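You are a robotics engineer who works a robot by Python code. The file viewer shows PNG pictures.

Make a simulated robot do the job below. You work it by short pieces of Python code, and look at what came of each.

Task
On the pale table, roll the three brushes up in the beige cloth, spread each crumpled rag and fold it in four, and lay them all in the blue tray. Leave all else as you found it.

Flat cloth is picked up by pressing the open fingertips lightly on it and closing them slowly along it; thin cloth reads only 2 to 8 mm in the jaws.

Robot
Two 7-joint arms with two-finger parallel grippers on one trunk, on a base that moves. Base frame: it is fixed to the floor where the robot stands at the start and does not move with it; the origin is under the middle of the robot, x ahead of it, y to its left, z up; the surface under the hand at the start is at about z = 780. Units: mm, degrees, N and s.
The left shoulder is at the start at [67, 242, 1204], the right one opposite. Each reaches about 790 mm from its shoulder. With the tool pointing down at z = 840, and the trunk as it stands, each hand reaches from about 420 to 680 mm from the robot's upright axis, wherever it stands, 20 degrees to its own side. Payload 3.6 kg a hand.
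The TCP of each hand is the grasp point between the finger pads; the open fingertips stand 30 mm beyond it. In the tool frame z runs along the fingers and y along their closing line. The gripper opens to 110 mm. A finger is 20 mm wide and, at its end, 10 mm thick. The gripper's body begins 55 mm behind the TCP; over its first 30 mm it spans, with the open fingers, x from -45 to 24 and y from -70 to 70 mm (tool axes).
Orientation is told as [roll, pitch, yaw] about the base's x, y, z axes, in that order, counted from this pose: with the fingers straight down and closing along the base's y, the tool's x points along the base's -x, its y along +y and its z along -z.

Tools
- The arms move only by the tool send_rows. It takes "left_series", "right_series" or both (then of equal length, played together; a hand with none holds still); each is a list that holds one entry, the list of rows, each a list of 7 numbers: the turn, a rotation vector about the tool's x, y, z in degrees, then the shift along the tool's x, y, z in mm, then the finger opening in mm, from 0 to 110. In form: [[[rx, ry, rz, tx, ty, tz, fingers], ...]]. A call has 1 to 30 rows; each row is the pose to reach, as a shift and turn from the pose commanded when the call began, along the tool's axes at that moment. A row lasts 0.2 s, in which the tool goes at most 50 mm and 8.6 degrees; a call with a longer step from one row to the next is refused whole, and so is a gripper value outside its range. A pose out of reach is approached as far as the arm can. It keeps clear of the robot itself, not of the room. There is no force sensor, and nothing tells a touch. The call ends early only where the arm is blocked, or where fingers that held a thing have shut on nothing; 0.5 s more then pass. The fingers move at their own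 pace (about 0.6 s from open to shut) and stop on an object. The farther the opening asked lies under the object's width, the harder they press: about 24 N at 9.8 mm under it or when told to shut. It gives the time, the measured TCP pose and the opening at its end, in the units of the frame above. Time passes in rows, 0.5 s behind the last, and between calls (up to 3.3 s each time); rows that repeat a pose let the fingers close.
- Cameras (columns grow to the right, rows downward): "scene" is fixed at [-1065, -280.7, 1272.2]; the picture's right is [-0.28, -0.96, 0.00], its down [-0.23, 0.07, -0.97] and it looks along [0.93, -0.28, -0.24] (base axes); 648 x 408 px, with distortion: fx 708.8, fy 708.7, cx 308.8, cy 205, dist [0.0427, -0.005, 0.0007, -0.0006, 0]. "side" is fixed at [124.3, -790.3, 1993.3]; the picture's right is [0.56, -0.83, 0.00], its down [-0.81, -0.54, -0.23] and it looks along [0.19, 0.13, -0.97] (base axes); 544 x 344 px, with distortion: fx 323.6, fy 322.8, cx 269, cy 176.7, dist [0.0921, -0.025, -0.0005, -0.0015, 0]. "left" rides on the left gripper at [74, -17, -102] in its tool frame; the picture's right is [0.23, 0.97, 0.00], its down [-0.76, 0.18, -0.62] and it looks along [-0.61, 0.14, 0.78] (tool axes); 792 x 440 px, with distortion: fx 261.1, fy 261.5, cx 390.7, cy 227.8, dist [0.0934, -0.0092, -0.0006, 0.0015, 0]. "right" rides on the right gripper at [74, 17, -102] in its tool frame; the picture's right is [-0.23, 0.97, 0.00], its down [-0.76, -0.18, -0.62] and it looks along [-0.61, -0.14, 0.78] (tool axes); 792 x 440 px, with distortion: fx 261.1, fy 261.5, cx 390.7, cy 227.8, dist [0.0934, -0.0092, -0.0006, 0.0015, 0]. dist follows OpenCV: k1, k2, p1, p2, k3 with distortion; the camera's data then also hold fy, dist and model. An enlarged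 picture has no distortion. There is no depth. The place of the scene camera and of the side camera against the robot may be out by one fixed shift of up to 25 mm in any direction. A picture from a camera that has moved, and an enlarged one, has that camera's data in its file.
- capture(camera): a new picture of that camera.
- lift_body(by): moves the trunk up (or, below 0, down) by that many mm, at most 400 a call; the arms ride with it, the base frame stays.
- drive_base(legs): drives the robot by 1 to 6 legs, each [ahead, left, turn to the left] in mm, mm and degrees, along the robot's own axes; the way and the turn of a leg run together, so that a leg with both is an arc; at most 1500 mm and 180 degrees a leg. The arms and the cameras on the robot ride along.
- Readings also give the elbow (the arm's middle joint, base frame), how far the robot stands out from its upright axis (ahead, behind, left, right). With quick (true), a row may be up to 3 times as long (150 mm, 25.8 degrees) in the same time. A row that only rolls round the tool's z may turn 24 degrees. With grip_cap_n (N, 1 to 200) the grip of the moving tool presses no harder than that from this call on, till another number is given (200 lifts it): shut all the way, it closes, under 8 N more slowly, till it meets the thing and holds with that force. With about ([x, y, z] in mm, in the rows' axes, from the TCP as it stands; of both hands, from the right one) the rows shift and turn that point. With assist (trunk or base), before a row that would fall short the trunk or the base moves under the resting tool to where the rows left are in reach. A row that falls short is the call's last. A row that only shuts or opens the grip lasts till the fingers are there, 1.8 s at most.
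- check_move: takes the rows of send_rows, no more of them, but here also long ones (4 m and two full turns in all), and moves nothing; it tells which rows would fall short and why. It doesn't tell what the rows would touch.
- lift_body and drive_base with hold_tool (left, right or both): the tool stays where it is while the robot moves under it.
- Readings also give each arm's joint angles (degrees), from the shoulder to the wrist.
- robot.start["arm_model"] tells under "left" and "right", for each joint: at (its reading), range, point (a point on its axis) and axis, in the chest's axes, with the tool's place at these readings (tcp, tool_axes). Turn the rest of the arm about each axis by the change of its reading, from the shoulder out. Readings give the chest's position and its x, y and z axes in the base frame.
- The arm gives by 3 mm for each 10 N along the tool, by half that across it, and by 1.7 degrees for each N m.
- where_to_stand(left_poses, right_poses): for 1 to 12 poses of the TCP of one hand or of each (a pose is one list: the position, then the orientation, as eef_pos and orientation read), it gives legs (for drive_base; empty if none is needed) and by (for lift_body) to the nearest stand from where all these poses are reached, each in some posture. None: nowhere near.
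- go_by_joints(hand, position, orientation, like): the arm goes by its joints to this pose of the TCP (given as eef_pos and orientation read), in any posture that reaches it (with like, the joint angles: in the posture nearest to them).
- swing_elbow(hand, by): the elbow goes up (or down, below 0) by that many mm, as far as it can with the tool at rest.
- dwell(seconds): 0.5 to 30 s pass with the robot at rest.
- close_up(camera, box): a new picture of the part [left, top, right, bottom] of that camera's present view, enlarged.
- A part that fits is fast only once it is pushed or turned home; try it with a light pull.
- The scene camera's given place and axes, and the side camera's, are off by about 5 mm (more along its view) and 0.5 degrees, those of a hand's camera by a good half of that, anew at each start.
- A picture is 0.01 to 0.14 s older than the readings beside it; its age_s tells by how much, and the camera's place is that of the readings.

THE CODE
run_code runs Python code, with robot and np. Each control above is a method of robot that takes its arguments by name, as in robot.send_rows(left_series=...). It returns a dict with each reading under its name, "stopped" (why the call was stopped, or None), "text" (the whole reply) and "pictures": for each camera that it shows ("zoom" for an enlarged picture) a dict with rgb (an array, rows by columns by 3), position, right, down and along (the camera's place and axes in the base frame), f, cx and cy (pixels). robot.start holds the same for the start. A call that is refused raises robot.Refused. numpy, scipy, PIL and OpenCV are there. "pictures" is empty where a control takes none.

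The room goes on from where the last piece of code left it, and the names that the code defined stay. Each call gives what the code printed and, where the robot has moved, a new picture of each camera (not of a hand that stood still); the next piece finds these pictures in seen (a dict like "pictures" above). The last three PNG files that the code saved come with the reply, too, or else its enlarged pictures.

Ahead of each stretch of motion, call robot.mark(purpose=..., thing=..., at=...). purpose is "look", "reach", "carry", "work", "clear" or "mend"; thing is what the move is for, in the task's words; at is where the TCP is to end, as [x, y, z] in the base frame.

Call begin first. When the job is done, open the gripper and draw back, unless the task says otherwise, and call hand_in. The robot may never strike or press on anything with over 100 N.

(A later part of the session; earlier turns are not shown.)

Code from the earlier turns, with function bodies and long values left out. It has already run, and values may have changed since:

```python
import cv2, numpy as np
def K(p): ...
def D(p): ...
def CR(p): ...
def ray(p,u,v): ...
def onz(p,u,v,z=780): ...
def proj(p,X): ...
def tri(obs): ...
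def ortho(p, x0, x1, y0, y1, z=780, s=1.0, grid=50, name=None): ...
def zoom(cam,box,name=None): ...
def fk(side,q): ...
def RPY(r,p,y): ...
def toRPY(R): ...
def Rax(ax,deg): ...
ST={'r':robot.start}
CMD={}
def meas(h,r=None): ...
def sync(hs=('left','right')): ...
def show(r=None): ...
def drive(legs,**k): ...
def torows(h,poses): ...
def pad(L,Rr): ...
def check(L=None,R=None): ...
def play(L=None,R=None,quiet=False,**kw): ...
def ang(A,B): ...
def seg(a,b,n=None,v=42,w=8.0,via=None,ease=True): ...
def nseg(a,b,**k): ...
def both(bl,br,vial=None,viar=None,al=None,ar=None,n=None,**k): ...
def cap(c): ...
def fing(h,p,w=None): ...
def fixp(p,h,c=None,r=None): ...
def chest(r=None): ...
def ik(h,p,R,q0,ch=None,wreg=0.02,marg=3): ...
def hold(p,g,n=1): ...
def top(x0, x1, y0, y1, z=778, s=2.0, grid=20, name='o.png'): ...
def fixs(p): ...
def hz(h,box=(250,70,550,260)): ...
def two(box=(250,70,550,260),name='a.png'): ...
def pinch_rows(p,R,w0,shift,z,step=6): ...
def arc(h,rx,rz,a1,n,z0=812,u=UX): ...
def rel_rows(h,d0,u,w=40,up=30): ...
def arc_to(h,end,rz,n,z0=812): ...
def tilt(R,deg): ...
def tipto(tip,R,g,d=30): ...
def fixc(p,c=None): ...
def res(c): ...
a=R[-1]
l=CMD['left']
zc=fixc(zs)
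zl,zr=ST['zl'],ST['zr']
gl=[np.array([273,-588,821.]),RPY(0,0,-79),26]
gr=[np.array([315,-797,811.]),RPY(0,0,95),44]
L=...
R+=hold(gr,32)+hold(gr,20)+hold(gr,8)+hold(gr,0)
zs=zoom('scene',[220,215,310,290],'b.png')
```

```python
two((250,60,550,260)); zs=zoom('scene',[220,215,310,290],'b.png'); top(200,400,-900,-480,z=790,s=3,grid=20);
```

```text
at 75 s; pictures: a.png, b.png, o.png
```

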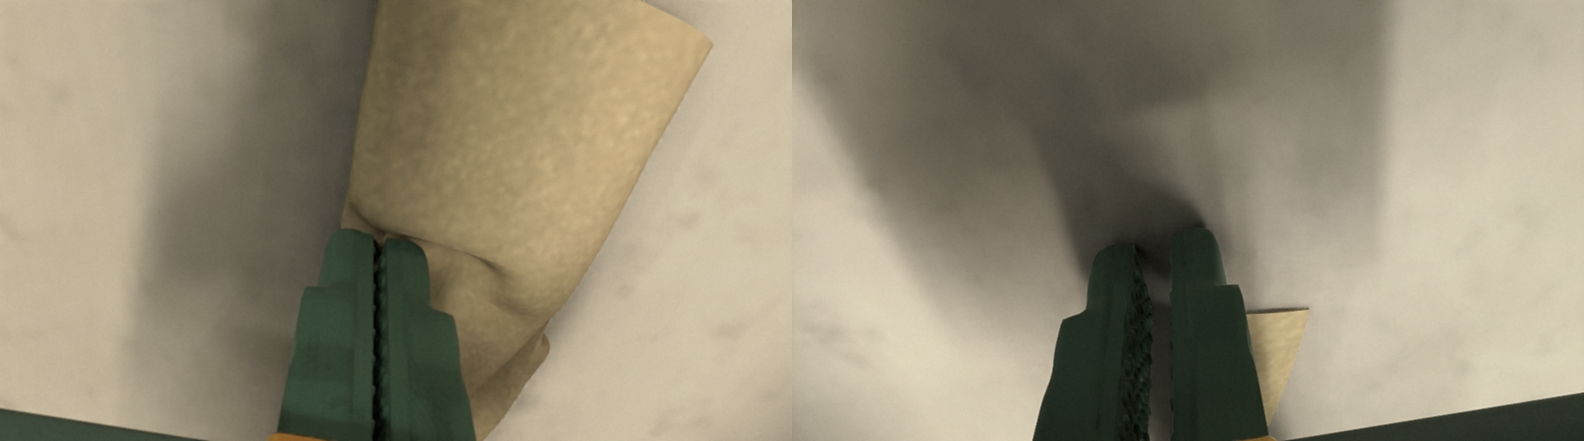

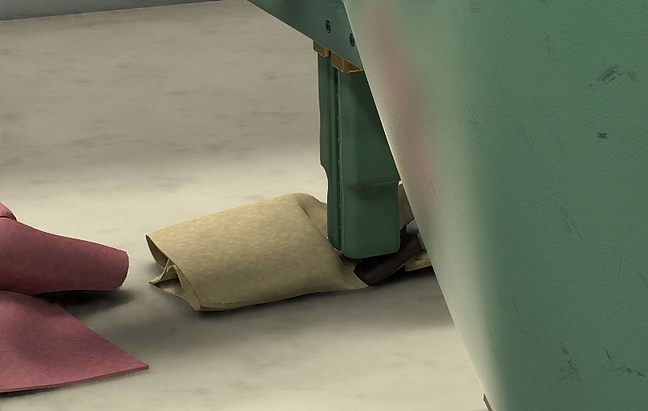

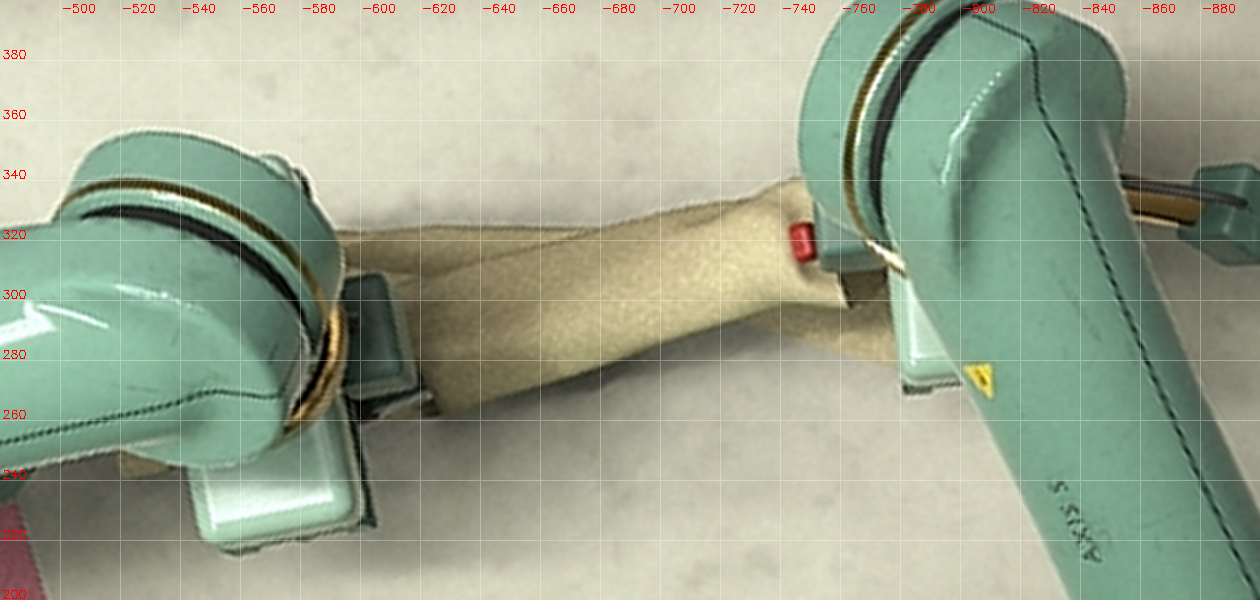

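```python
robot.mark(purpose='mend',thing='red brush',at=[255,-575,860])
l=CMD['left']; l[2]=0; r_=CMD['right']; r_[2]=8
L=[[l[0]+[0,0,dz],l[1],0] for dz in(4,9,15,22)]+[[np.array([258,-580,860.]),l[1],26]]
R=seg(r_,[np.array([315,-805,860.]),r_[1],44],n=5)
play(L,R); two((250,60,550,260)); zs=zoom('scene',[220,215,310,290],'b.png'); top(200,400,-900,-480,z=790,s=3,grid=20);
```

```text
t 76.1 stopped None base [-140.1, -682.2, 1.9] chest [-93.7, -685.0, 1206.3]
  left [258.3, -580.7, 858.5] [0.4, 0.1, -78.8] w 25.7 q [69.9, 29.4, -86.7, 108.7, 97.3, -106.5, 32.3] elb [168.0, -307.0, 1073.1] cmd [ 258. -580.  860.]
  right [314.9, -802.5, 859.3] [-0.1, -0.1, 94.7] w 44.0 q [34.3, 9.6, -30.5, 100.5, 130.7, 162.6, 50.3] elb [96.0, -958.2, 939.0] cmd [ 315. -805.  860.]
at 76 s; pictures: scene, right, left, side, a.png, b.png, o.png
```

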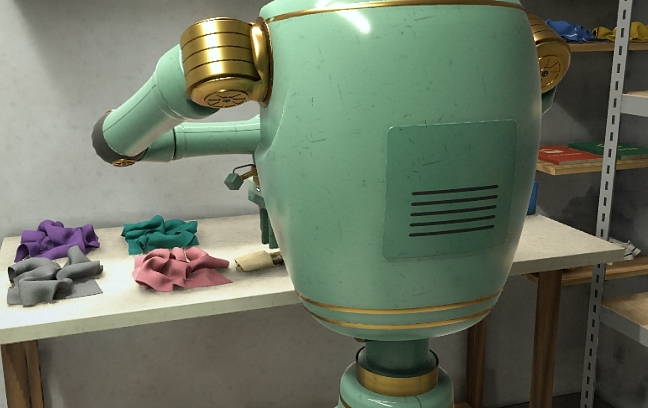

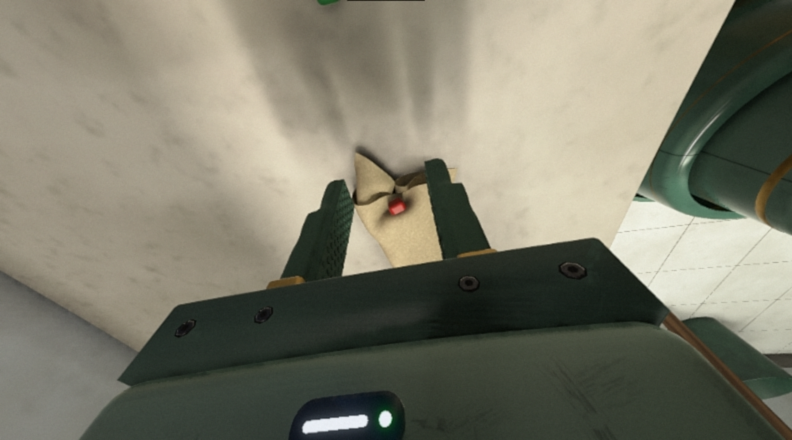

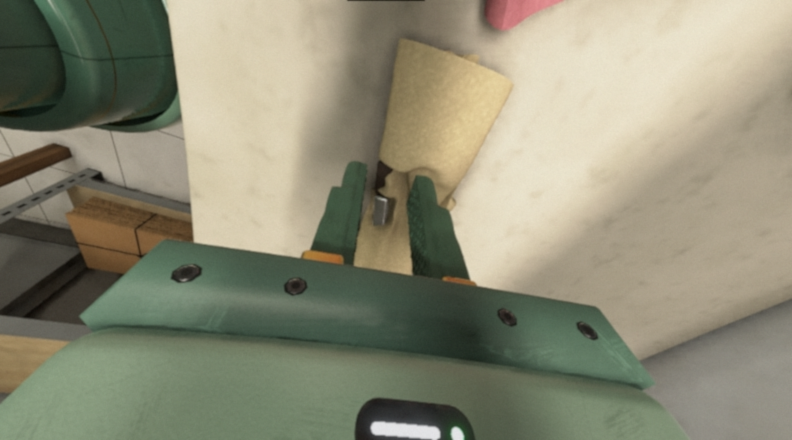

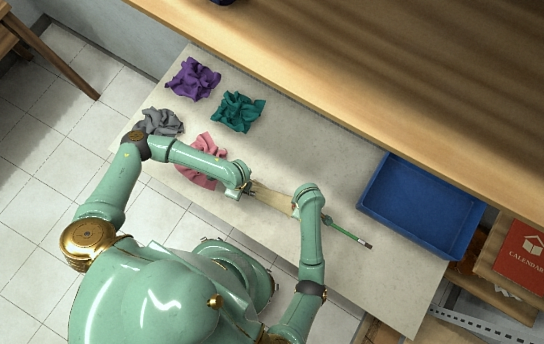

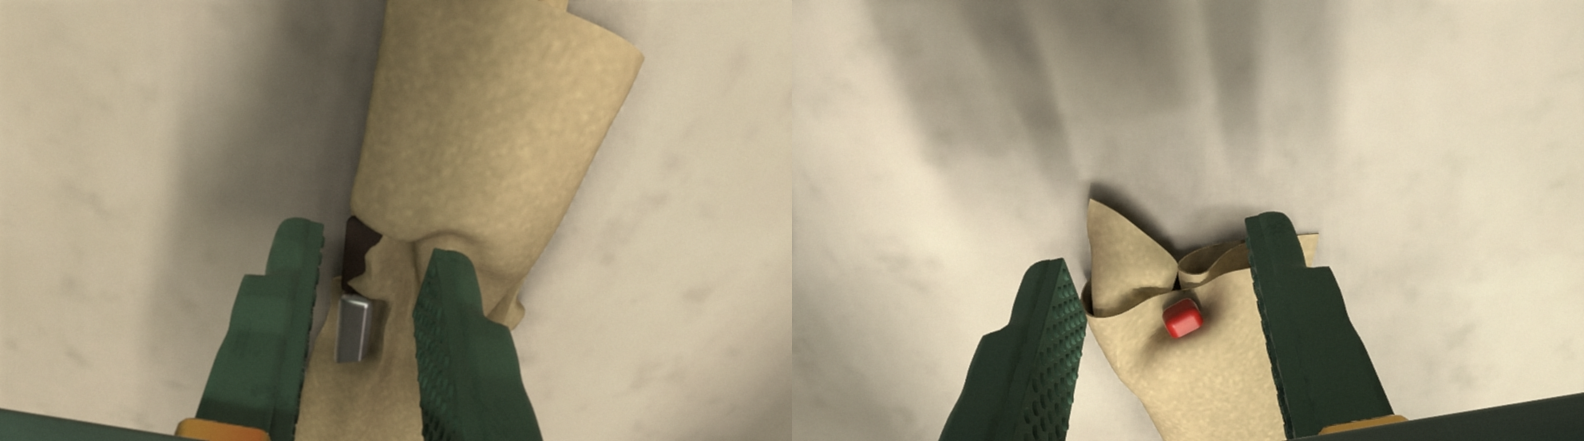

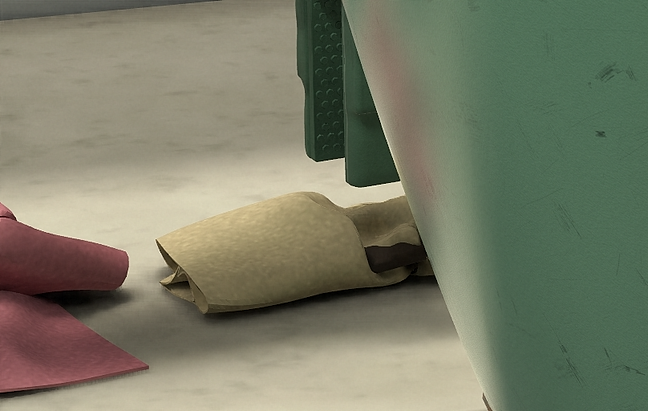

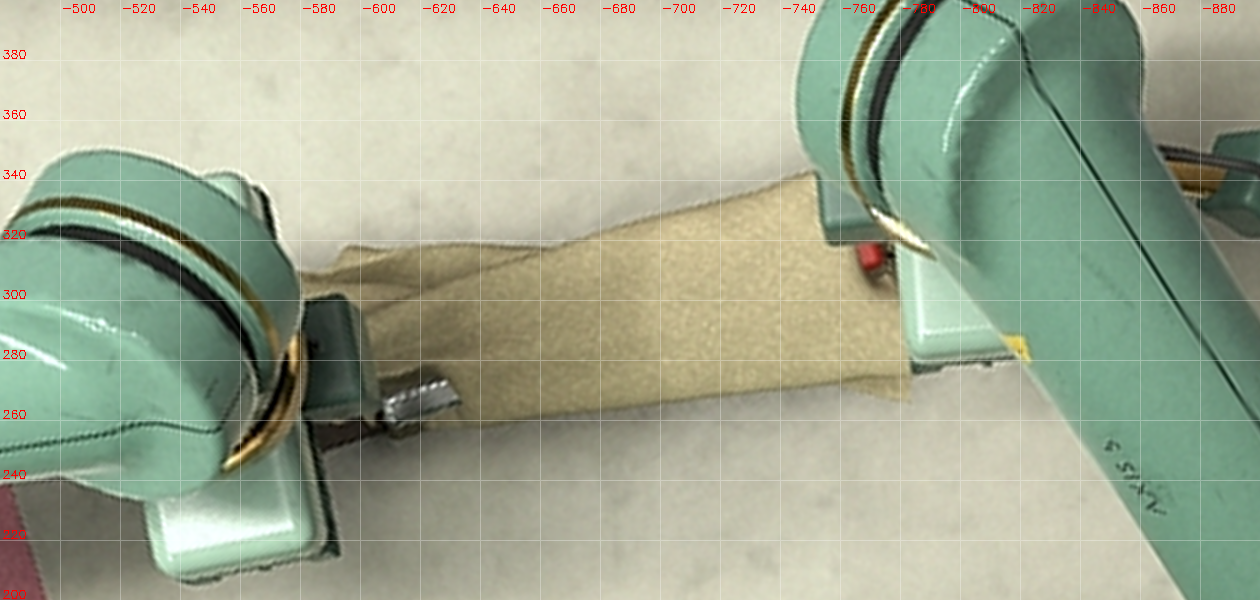

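```python
zl,zr=ST['zl'],ST['zr']; tp=ST['top']
def topuv(x,y,z): return proj(ST['top'],[[x,y,z]])[0]
print('red end',tri([(zr,1184-792,322),(tp,*topuv(314.5,-772,790))]))
print('ferrule',tri([(zl,352,358),(tp,*topuv(269,-632,790))]))
for z in(795,805,815): print(onz(zr,1184-792,322,z).round(1))
print([onz(zl,u,v,795).round(1) for u,v in[(372,100),(620,100),(358,190),(560,210)]])
```

```text
red end (array([ 312.45239931, -772.17045041,  807.43102662]), [0.7, 0.7])
ferrule (array([ 271.73709275, -631.91014264,  794.25507098]), [3.3, 3.3])
[ 314.1 -763.5  795. ]
[ 313.4 -770.3  805. ]
[ 312.7 -777.1  815. ]
[array([ 246.8, -551.1,  795. ]), array([ 305.6, -524.6,  795. ]), array([ 253. , -574.8,  795. ]), array([ 309.1, -556.2,  795. ])]
at 76 s; pictures: none, as the robot has not moved
```

```python
gl=[np.array([277,-543,815.]),RPY(0,0,-80),80]; gr=[np.array([310.5,-766,827.]),RPY(0,0,107),26]
L,R=both(gl,gr,vial=[gl[0]+[0,0,50]],viar=[gr[0]+[0,0,35]],n=5)
L[1][2]=L[2][2]=L[3][2]=80
L+=hold(gl,60)+hold(gl,40)+hold(gl,26)+hold(gl,14)
R+=hold(gr,16)+hold(gr,0,3)
play(L,R); two((250,60,550,260)); zs=zoom('scene',[220,215,310,290],'b.png'); top(200,400,-900,-480,z=790,s=3,grid=20);
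```

```text
t 88.4 stopped None base [-140.1, -682.2, 1.9] chest [-94.5, -685.0, 1206.5]
  left [277.0, -544.2, 814.1] [0.1, -0.4, -79.9] w 12.7 q [64.1, 33.0, -84.8, 102.1, 90.3, -99.3, 18.4] elb [145.9, -290.1, 1054.2] cmd [ 277. -543.  815.]
  right [310.7, -763.9, 829.8] [-0.5, 0.3, 107.1] w 0.0 q [30.9, 1.6, -30.0, 94.9, 131.2, 150.6, 45.4] elb [80.0, -914.8, 928.1] cmd [ 310.5 -766.   827. ]
at 88 s; pictures: scene, right, left, side, a.png, b.png, o.png
```

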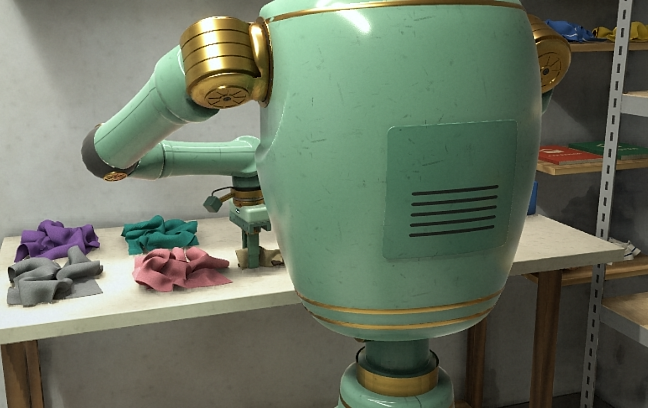

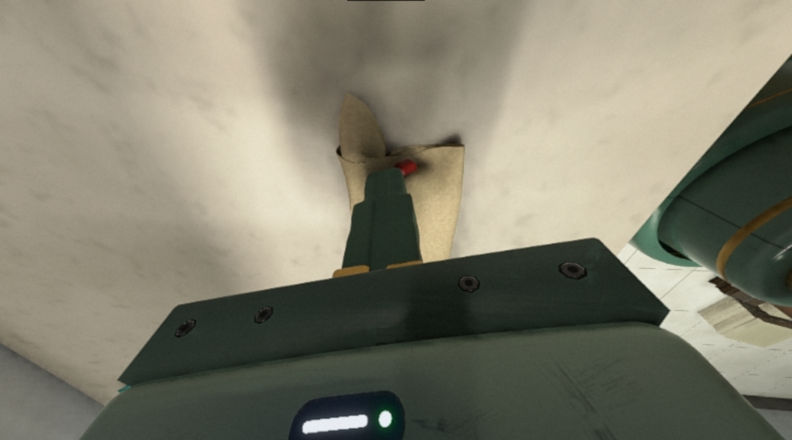

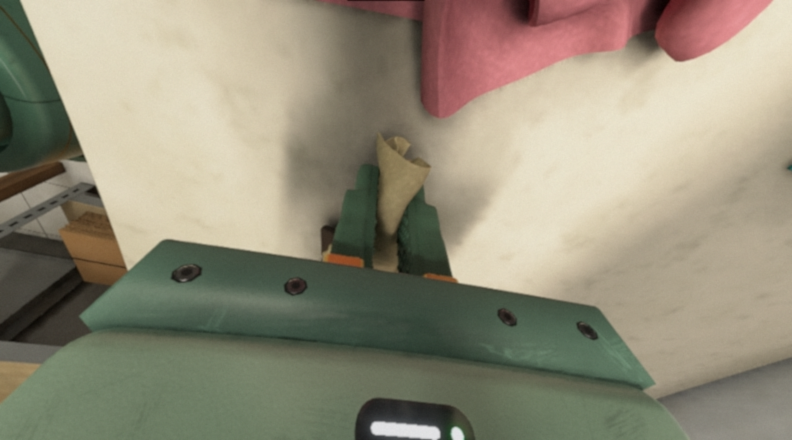

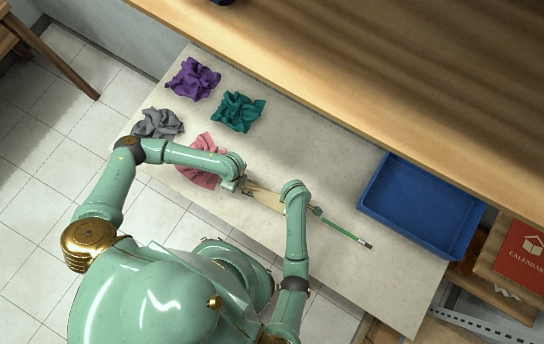

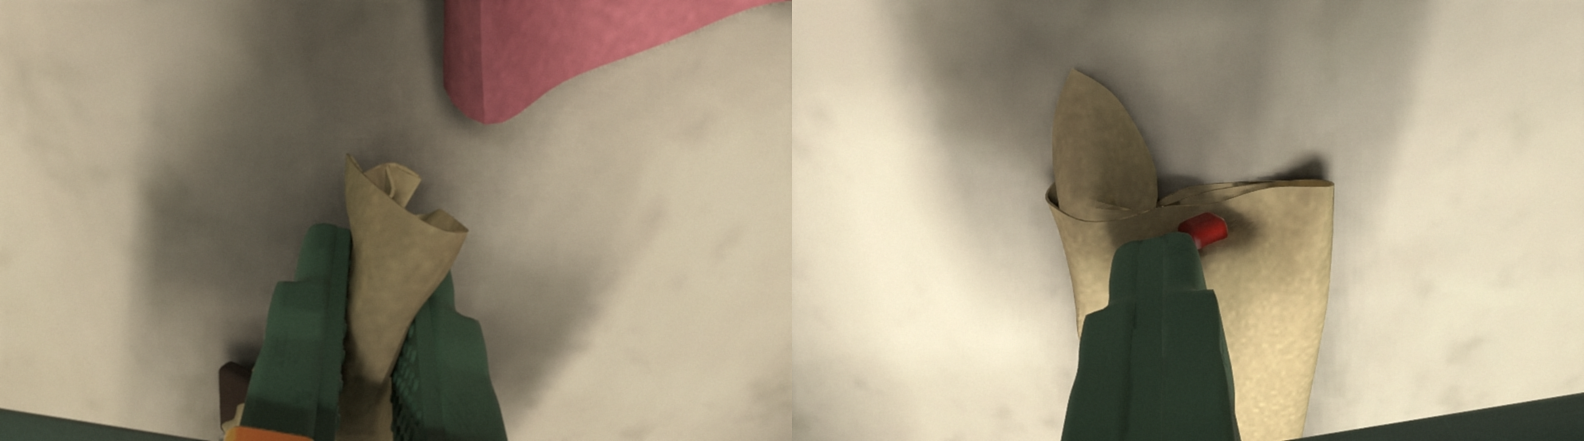

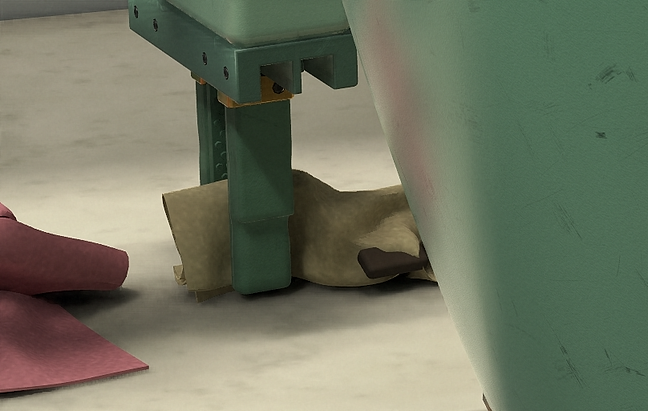

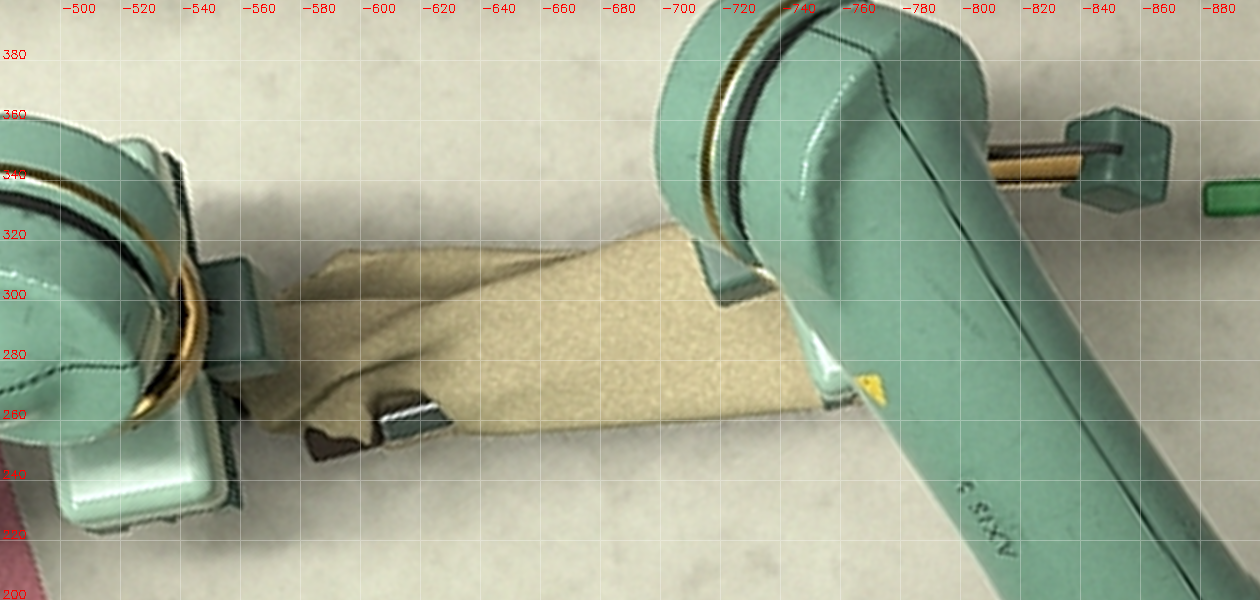

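```python
l=CMD['left']; L=seg(l,[np.array([325,-553,818.]),RPY(0,0,-105),14],n=5)
play(L); two((250,60,550,260)); zs=zoom('scene',[220,215,310,290],'b.png'); top(200,400,-900,-480,z=790,s=3,grid=20);
```

```text
t 89.8 stopped None base [-140.1, -682.2, 1.9] chest [-94.5, -684.8, 1206.5]
  left [325.2, -553.3, 817.5] [0.4, -0.3, -104.8] w 12.4 q [66.2, 27.4, -82.6, 90.3, 92.6, -99.1, -13.4] elb [164.1, -317.1, 1057.0] cmd [ 325. -553.  818.]
  right [310.5, -763.7, 829.3] [-0.5, 0.3, 107.1] w 0.0 q [30.9, 1.5, -30.0, 94.8, 131.2, 150.6, 45.5] elb [80.0, -914.8, 928.1] cmd [ 310.5 -766.   827. ]
at 90 s; pictures: scene, left, side, a.png, b.png, o.png
```

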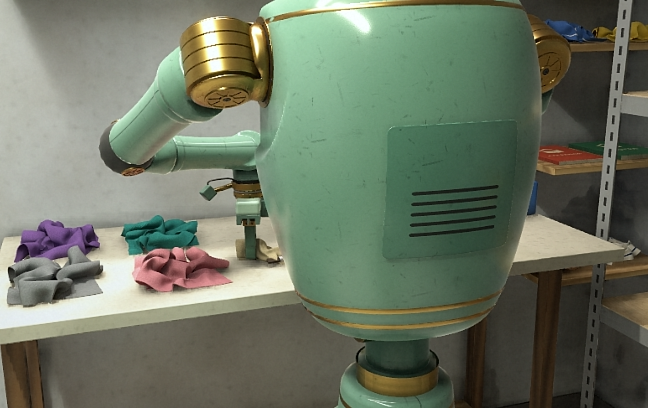

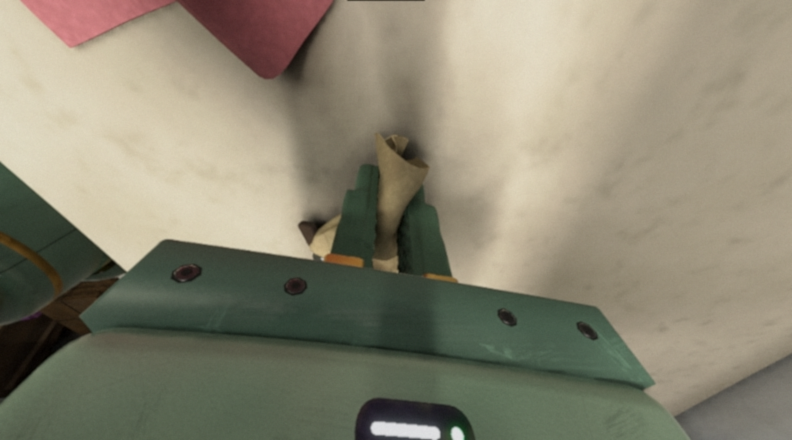

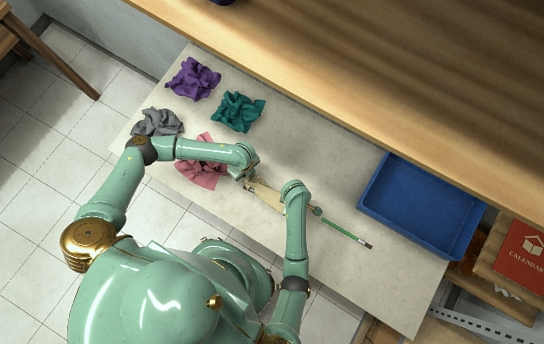

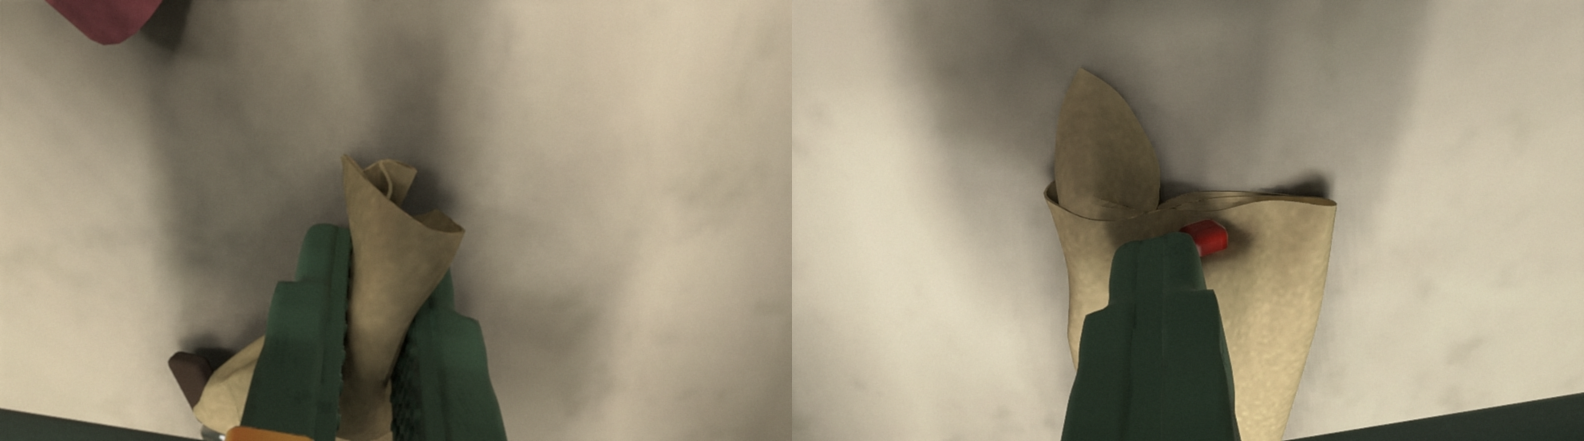

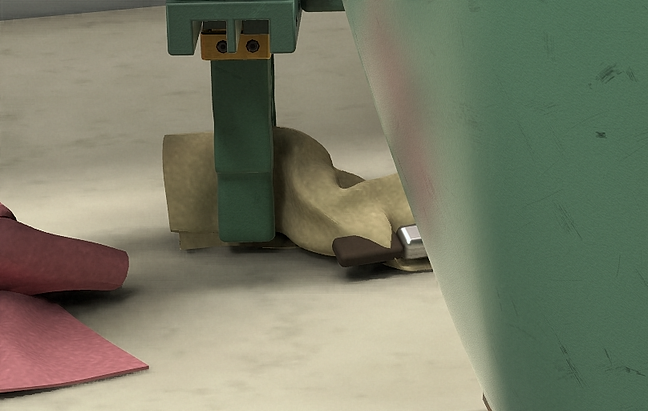

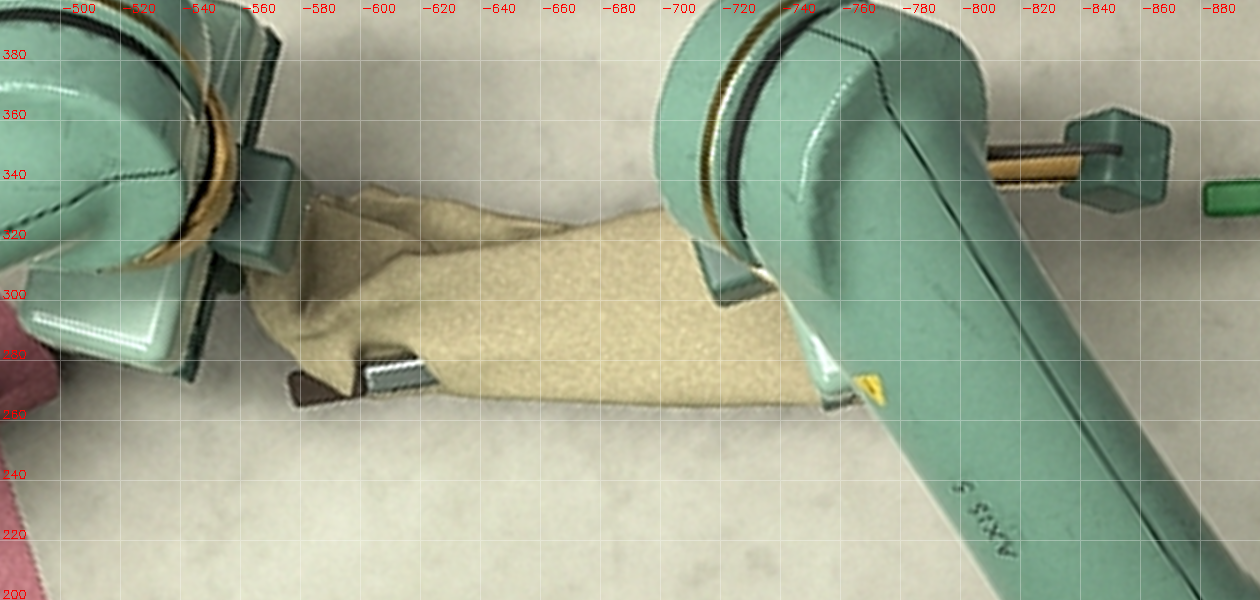

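```python
l=CMD['left']; a=[np.array([356,-600,817.]),RPY(0,0,-135),14]
L=seg(l,a,via=[[352,-568,820]],n=5); L+=hold(a,30); a=L[-1]
L+=seg(a,[np.array([274,-580,865.]),RPY(0,0,-82),28],via=[a[0]+[0,0,110],[310,-590,890]])
play(L); two((250,60,550,260)); zs=zoom('scene',[220,215,310,290],'b.png'); top(200,400,-900,-480,z=790,s=3,grid=20);
```

```text
t 93.2 stopped None base [-140.1, -682.2, 1.9] chest [-93.9, -684.7, 1206.4]
  left [274.4, -580.7, 863.5] [0.4, -0.4, -81.5] w 26.7 q [73.1, 28.9, -88.6, 105.8, 98.4, -103.2, 26.4] elb [175.0, -309.1, 1085.9] cmd [ 274. -580.  865.]
  right [310.3, -763.6, 826.7] [-0.3, 0.3, 107.0] w 0.0 q [30.7, 1.4, -29.8, 94.5, 131.2, 150.1, 45.6] elb [79.0, -914.0, 927.0] cmd [ 310.5 -766.   827. ]
at 93 s; pictures: scene, left, side, a.png, b.png, o.png
```

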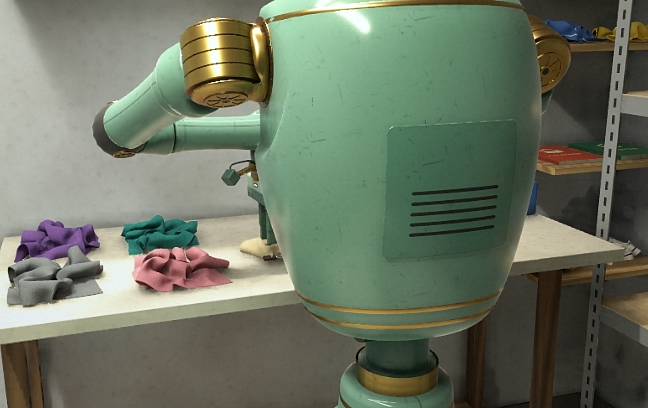

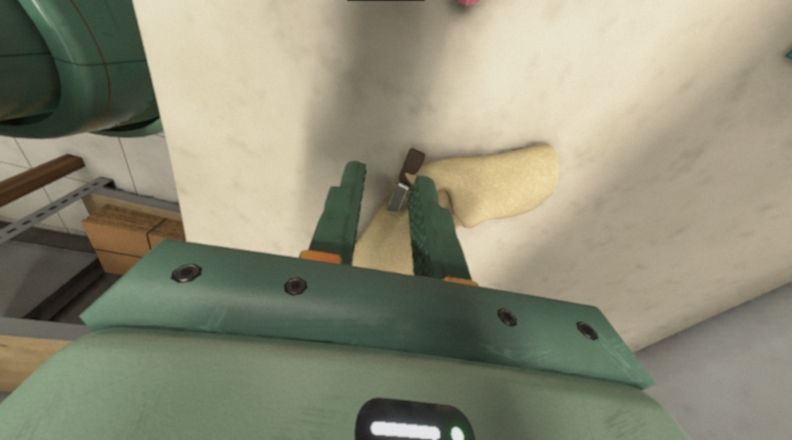

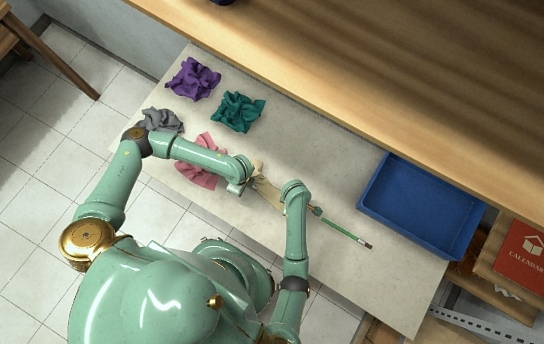

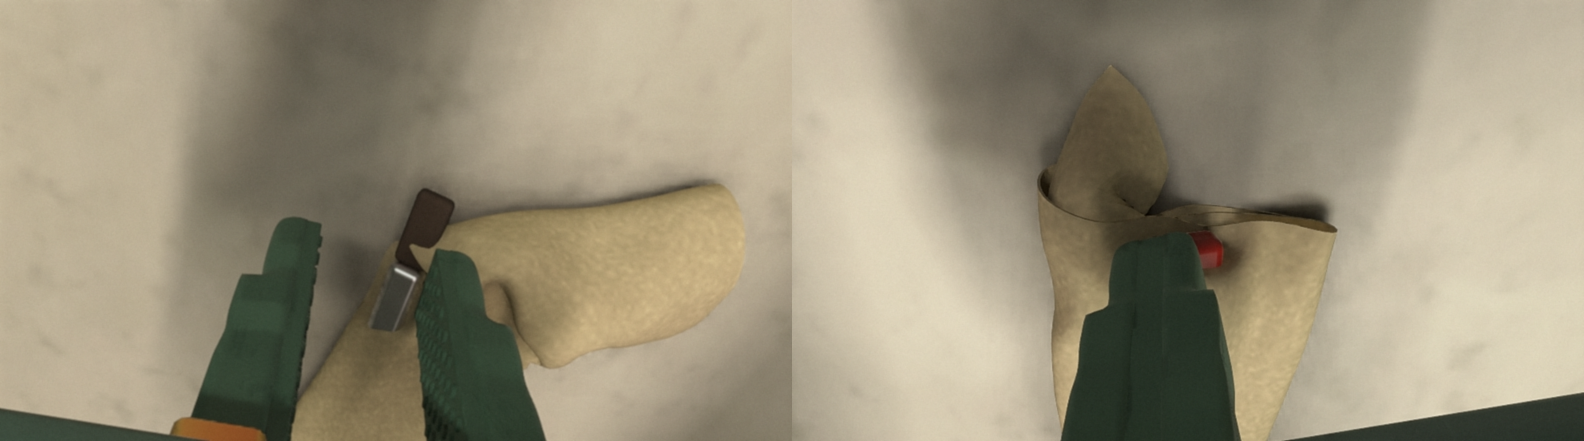

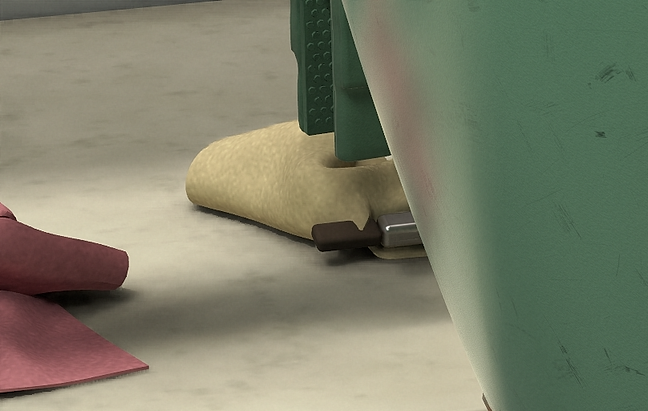

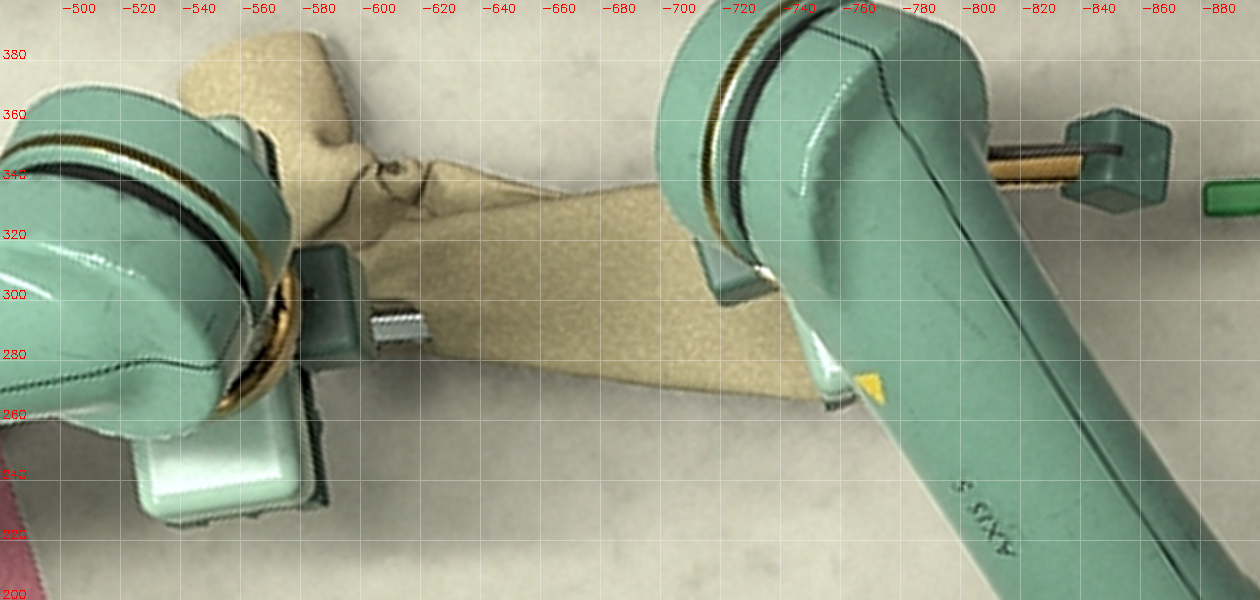

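```python
zc=fixc(zs); zl,zr=ST['zl'],ST['zr']
print('red tip',tri([(zc,313,234),(zl,440,194)]),'junction',tri([(zc,381,224),(zl,408,264)]))
print([onz(zl,u,v,795).round(1) for u,v in[(420,189),(456,199),(395,262),(420,270),(384,330)]])
print([onz(zl,u,v,785).round(1) for u,v in[(452,220),(500,211),(560,208)]])
```

```text
red tip (array([ 293.45180418, -570.9006058 ,  792.55543975]), [0.7, 0.7]) junction (array([ 293.82212651, -596.54184307,  793.4575315 ]), [1.5, 1.5])
[array([ 286.7, -570.1,  795. ]), array([ 297.9, -569. ,  795. ]), array([ 289.2, -595. ,  795. ]), array([ 297.8, -594.7,  795. ]), array([ 295.9, -620.8,  795. ])]
[array([ 302.8, -579.3,  785. ]), array([ 315.7, -570.9,  785. ]), array([ 333., -563.,  785.])]
at 93 s; pictures: none, as the robot has not moved
```

```python
Rg=RPY(0,0,-87); a=[np.array([292,-556,815.]),Rg,26]
L=seg(CMD['left'],a,via=[[292,-556,850]],n=3)+[[np.array([292,-566,815.]),Rg,26],[np.array([292,-574,815.]),Rg,26]]
L+=[[np.array([292,-574,815.]),Rg,0]]*2
play(L); two((250,60,550,260)); zs=zoom('scene',[220,215,310,290],'b.png');
```

```text
t 95.3 stopped None base [-140.1, -682.2, 1.9] chest [-93.9, -684.8, 1206.4]
  left [292.5, -575.5, 813.9] [0.2, -0.2, -86.7] w 11.9 q [67.4, 26.9, -87.8, 96.4, 91.6, -97.8, 12.3] elb [167.2, -318.9, 1058.9] cmd [ 292. -574.  815.]
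  right [310.3, -763.8, 826.5] [-0.2, 0.4, 107.0] w 0.0 q [30.7, 1.4, -29.8, 94.5, 131.2, 150.1, 45.6] elb [79.0, -914.0, 927.0] cmd [ 310.5 -766.   827. ]
at 96 s; pictures: scene, left, side, a.png, b.png
```

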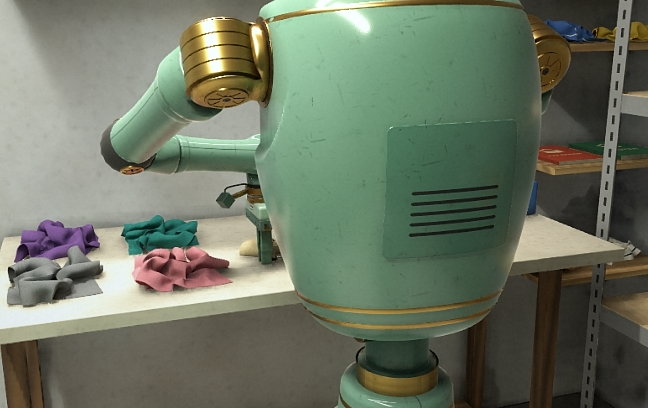

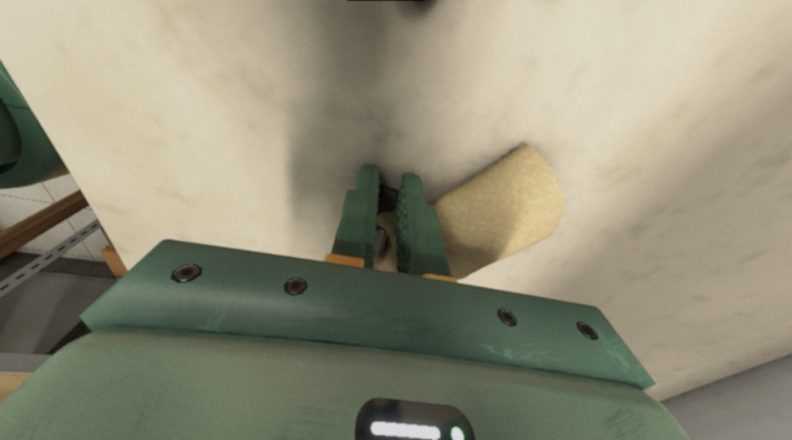

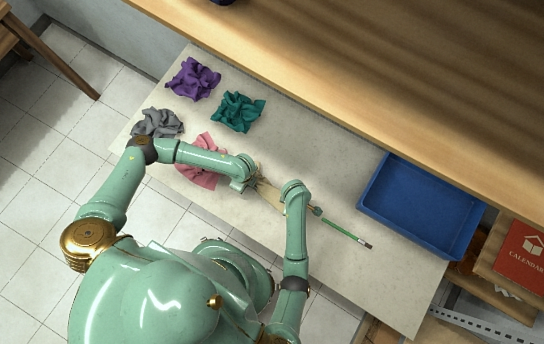

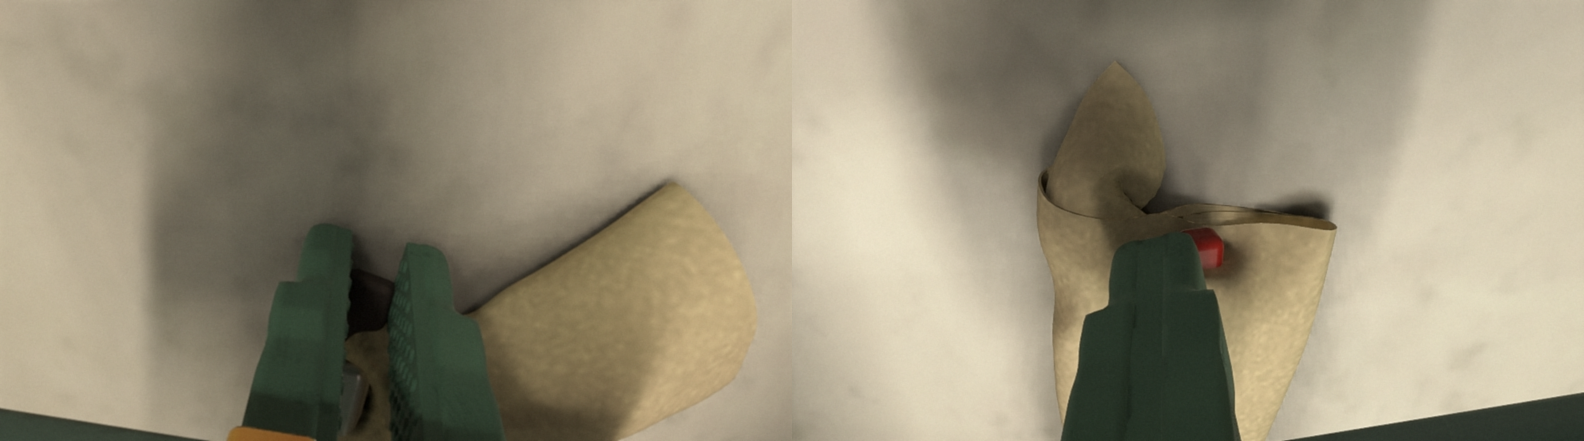

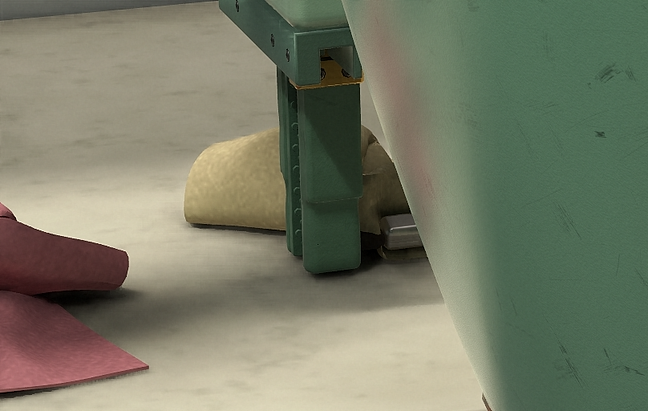

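```python
r_=CMD['right']; l=CMD['left']
R=[[r_[0]+[0,0,-2],r_[1],0],[r_[0]+[0,0,-4],r_[1],0]]
L=hold(l,0,2)+seg(l,[np.array([289,-522,828.]),Rax([1,0,0],4)@l[1],0],n=6)
play(L,R); two((250,60,550,260)); zs=zoom('scene',[205,215,295,290],'b.png'); top(200,400,-900,-480,z=790,s=3,grid=20);
```

```text
t 98.0 stopped None base [-140.1, -682.2, 1.9] chest [-94.0, -684.8, 1206.8]
  left [289.6, -523.3, 826.7] [0.2, 3.7, -86.9] w 11.1 q [69.5, 33.9, -88.8, 101.2, 94.1, -101.3, 12.1] elb [155.9, -285.1, 1076.1] cmd [ 289. -522.  828.]
  right [310.7, -763.7, 821.9] [0.1, 0.6, 107.1] w 0.0 q [30.8, 1.6, -30.4, 93.5, 132.8, 148.4, 47.3] elb [78.9, -915.1, 928.1] cmd [ 310.5 -766.   823. ]
at 98 s; pictures: scene, right, left, side, a.png, b.png, o.png
```

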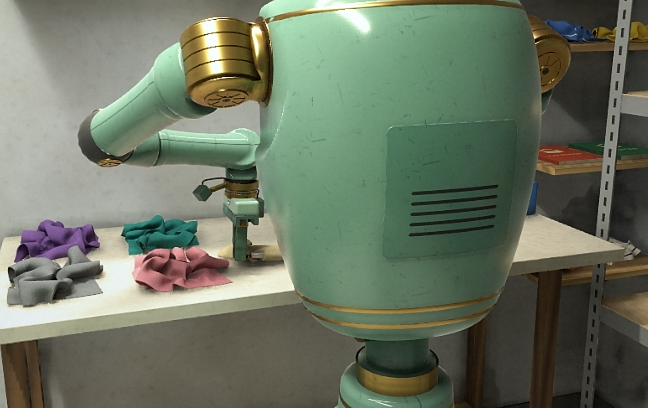

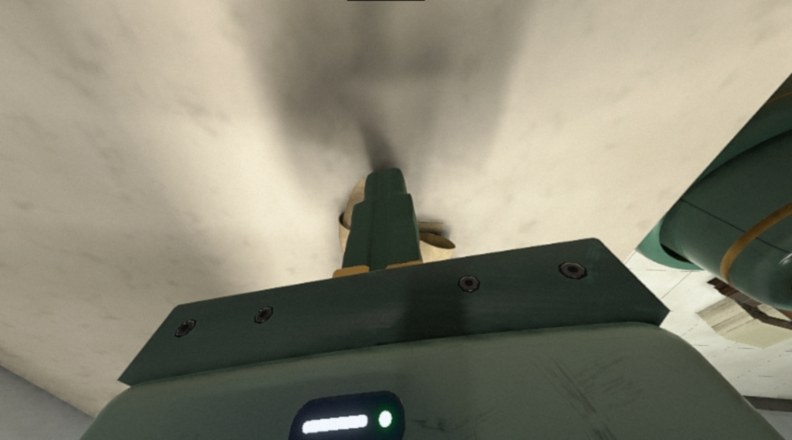

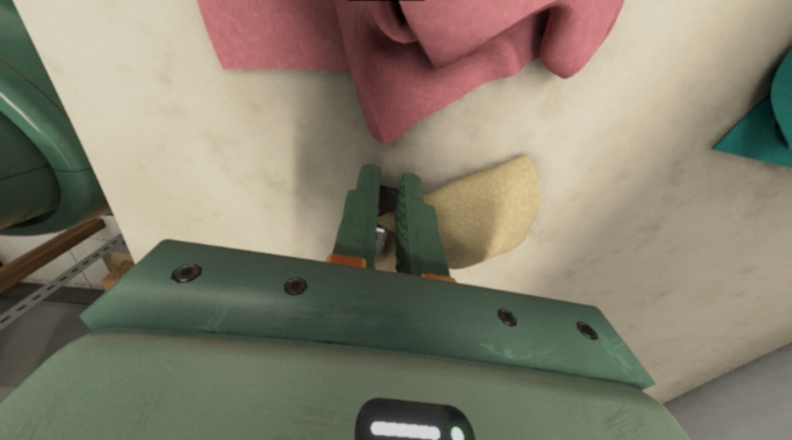

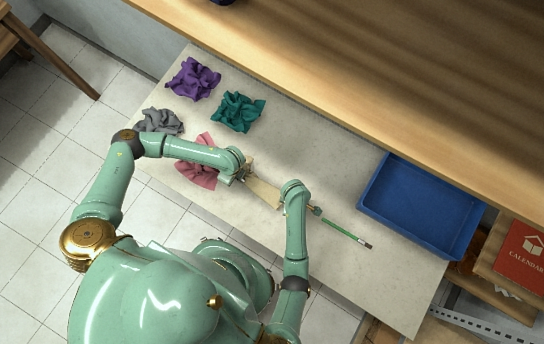

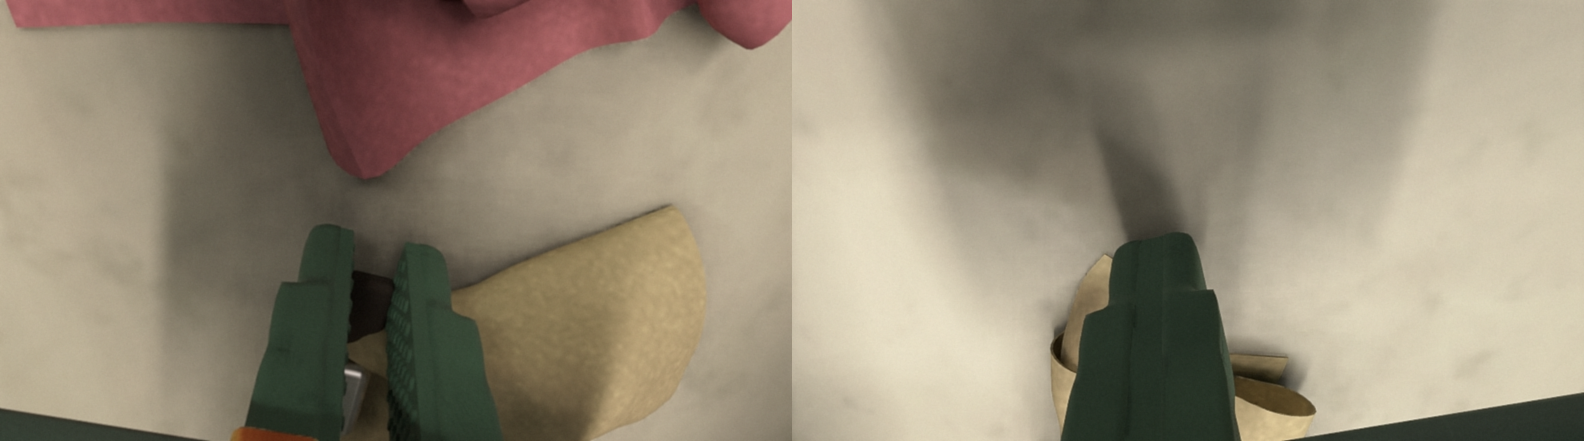

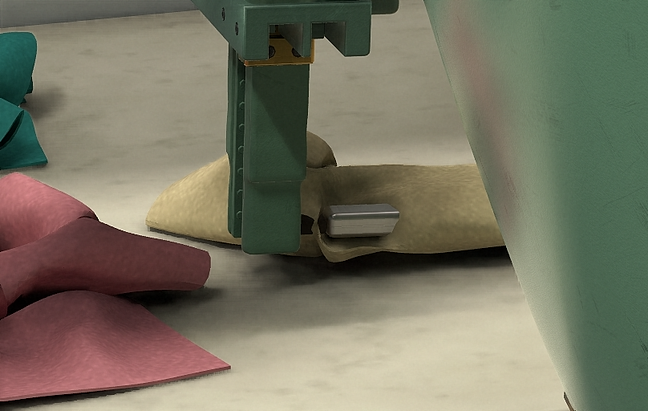

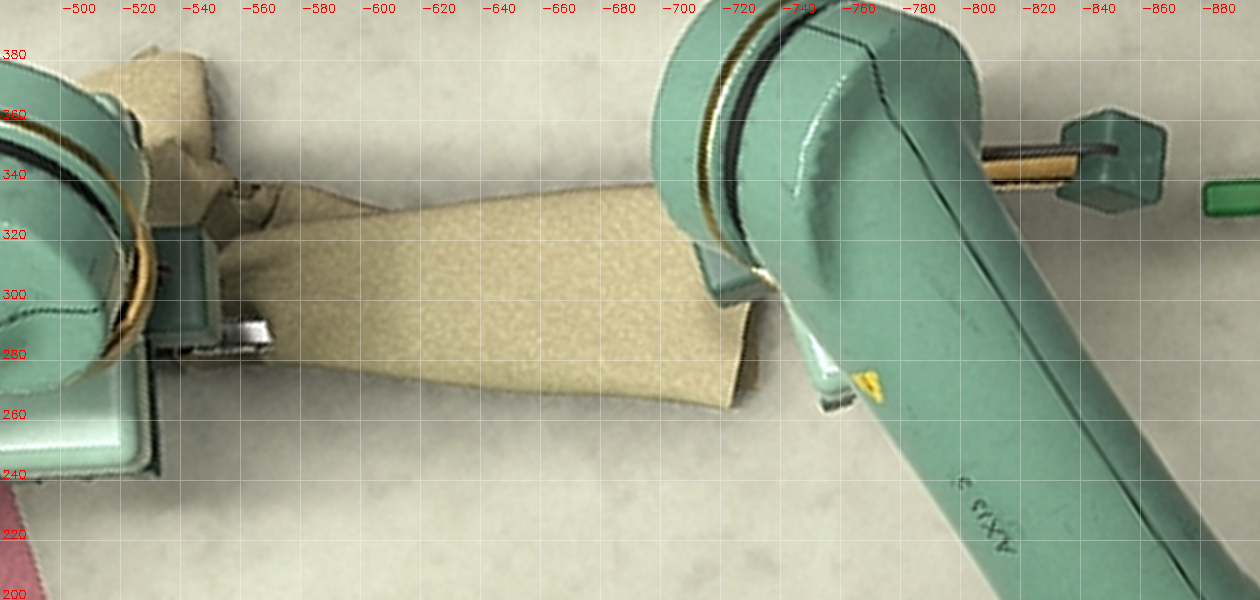

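```python
r_=CMD['right']
R=seg(r_,[np.array([285,-742,855.]),RPY(0,0,92),40],via=[r_[0]+[0,0,30]],n=3)
play(R=R); two((250,60,550,260));
zr=ST['zr']
```

```text
t 98.9 stopped None base [-140.1, -682.2, 1.9] chest [-94.0, -684.8, 1206.8]
  left [289.6, -523.5, 826.6] [0.2, 3.7, -86.9] w 11.1 q [69.5, 33.8, -88.8, 101.1, 94.1, -101.3, 12.1] elb [155.9, -285.8, 1076.0] cmd [ 289. -522.  828.]
  right [284.3, -739.3, 854.4] [-0.3, 0.8, 91.8] w 40.0 q [33.3, 3.4, -37.9, 100.6, 124.1, 165.3, 58.1] elb [90.0, -921.9, 933.0] cmd [ 285. -742.  855.]
at 99 s; pictures: scene, right, side, a.png
```

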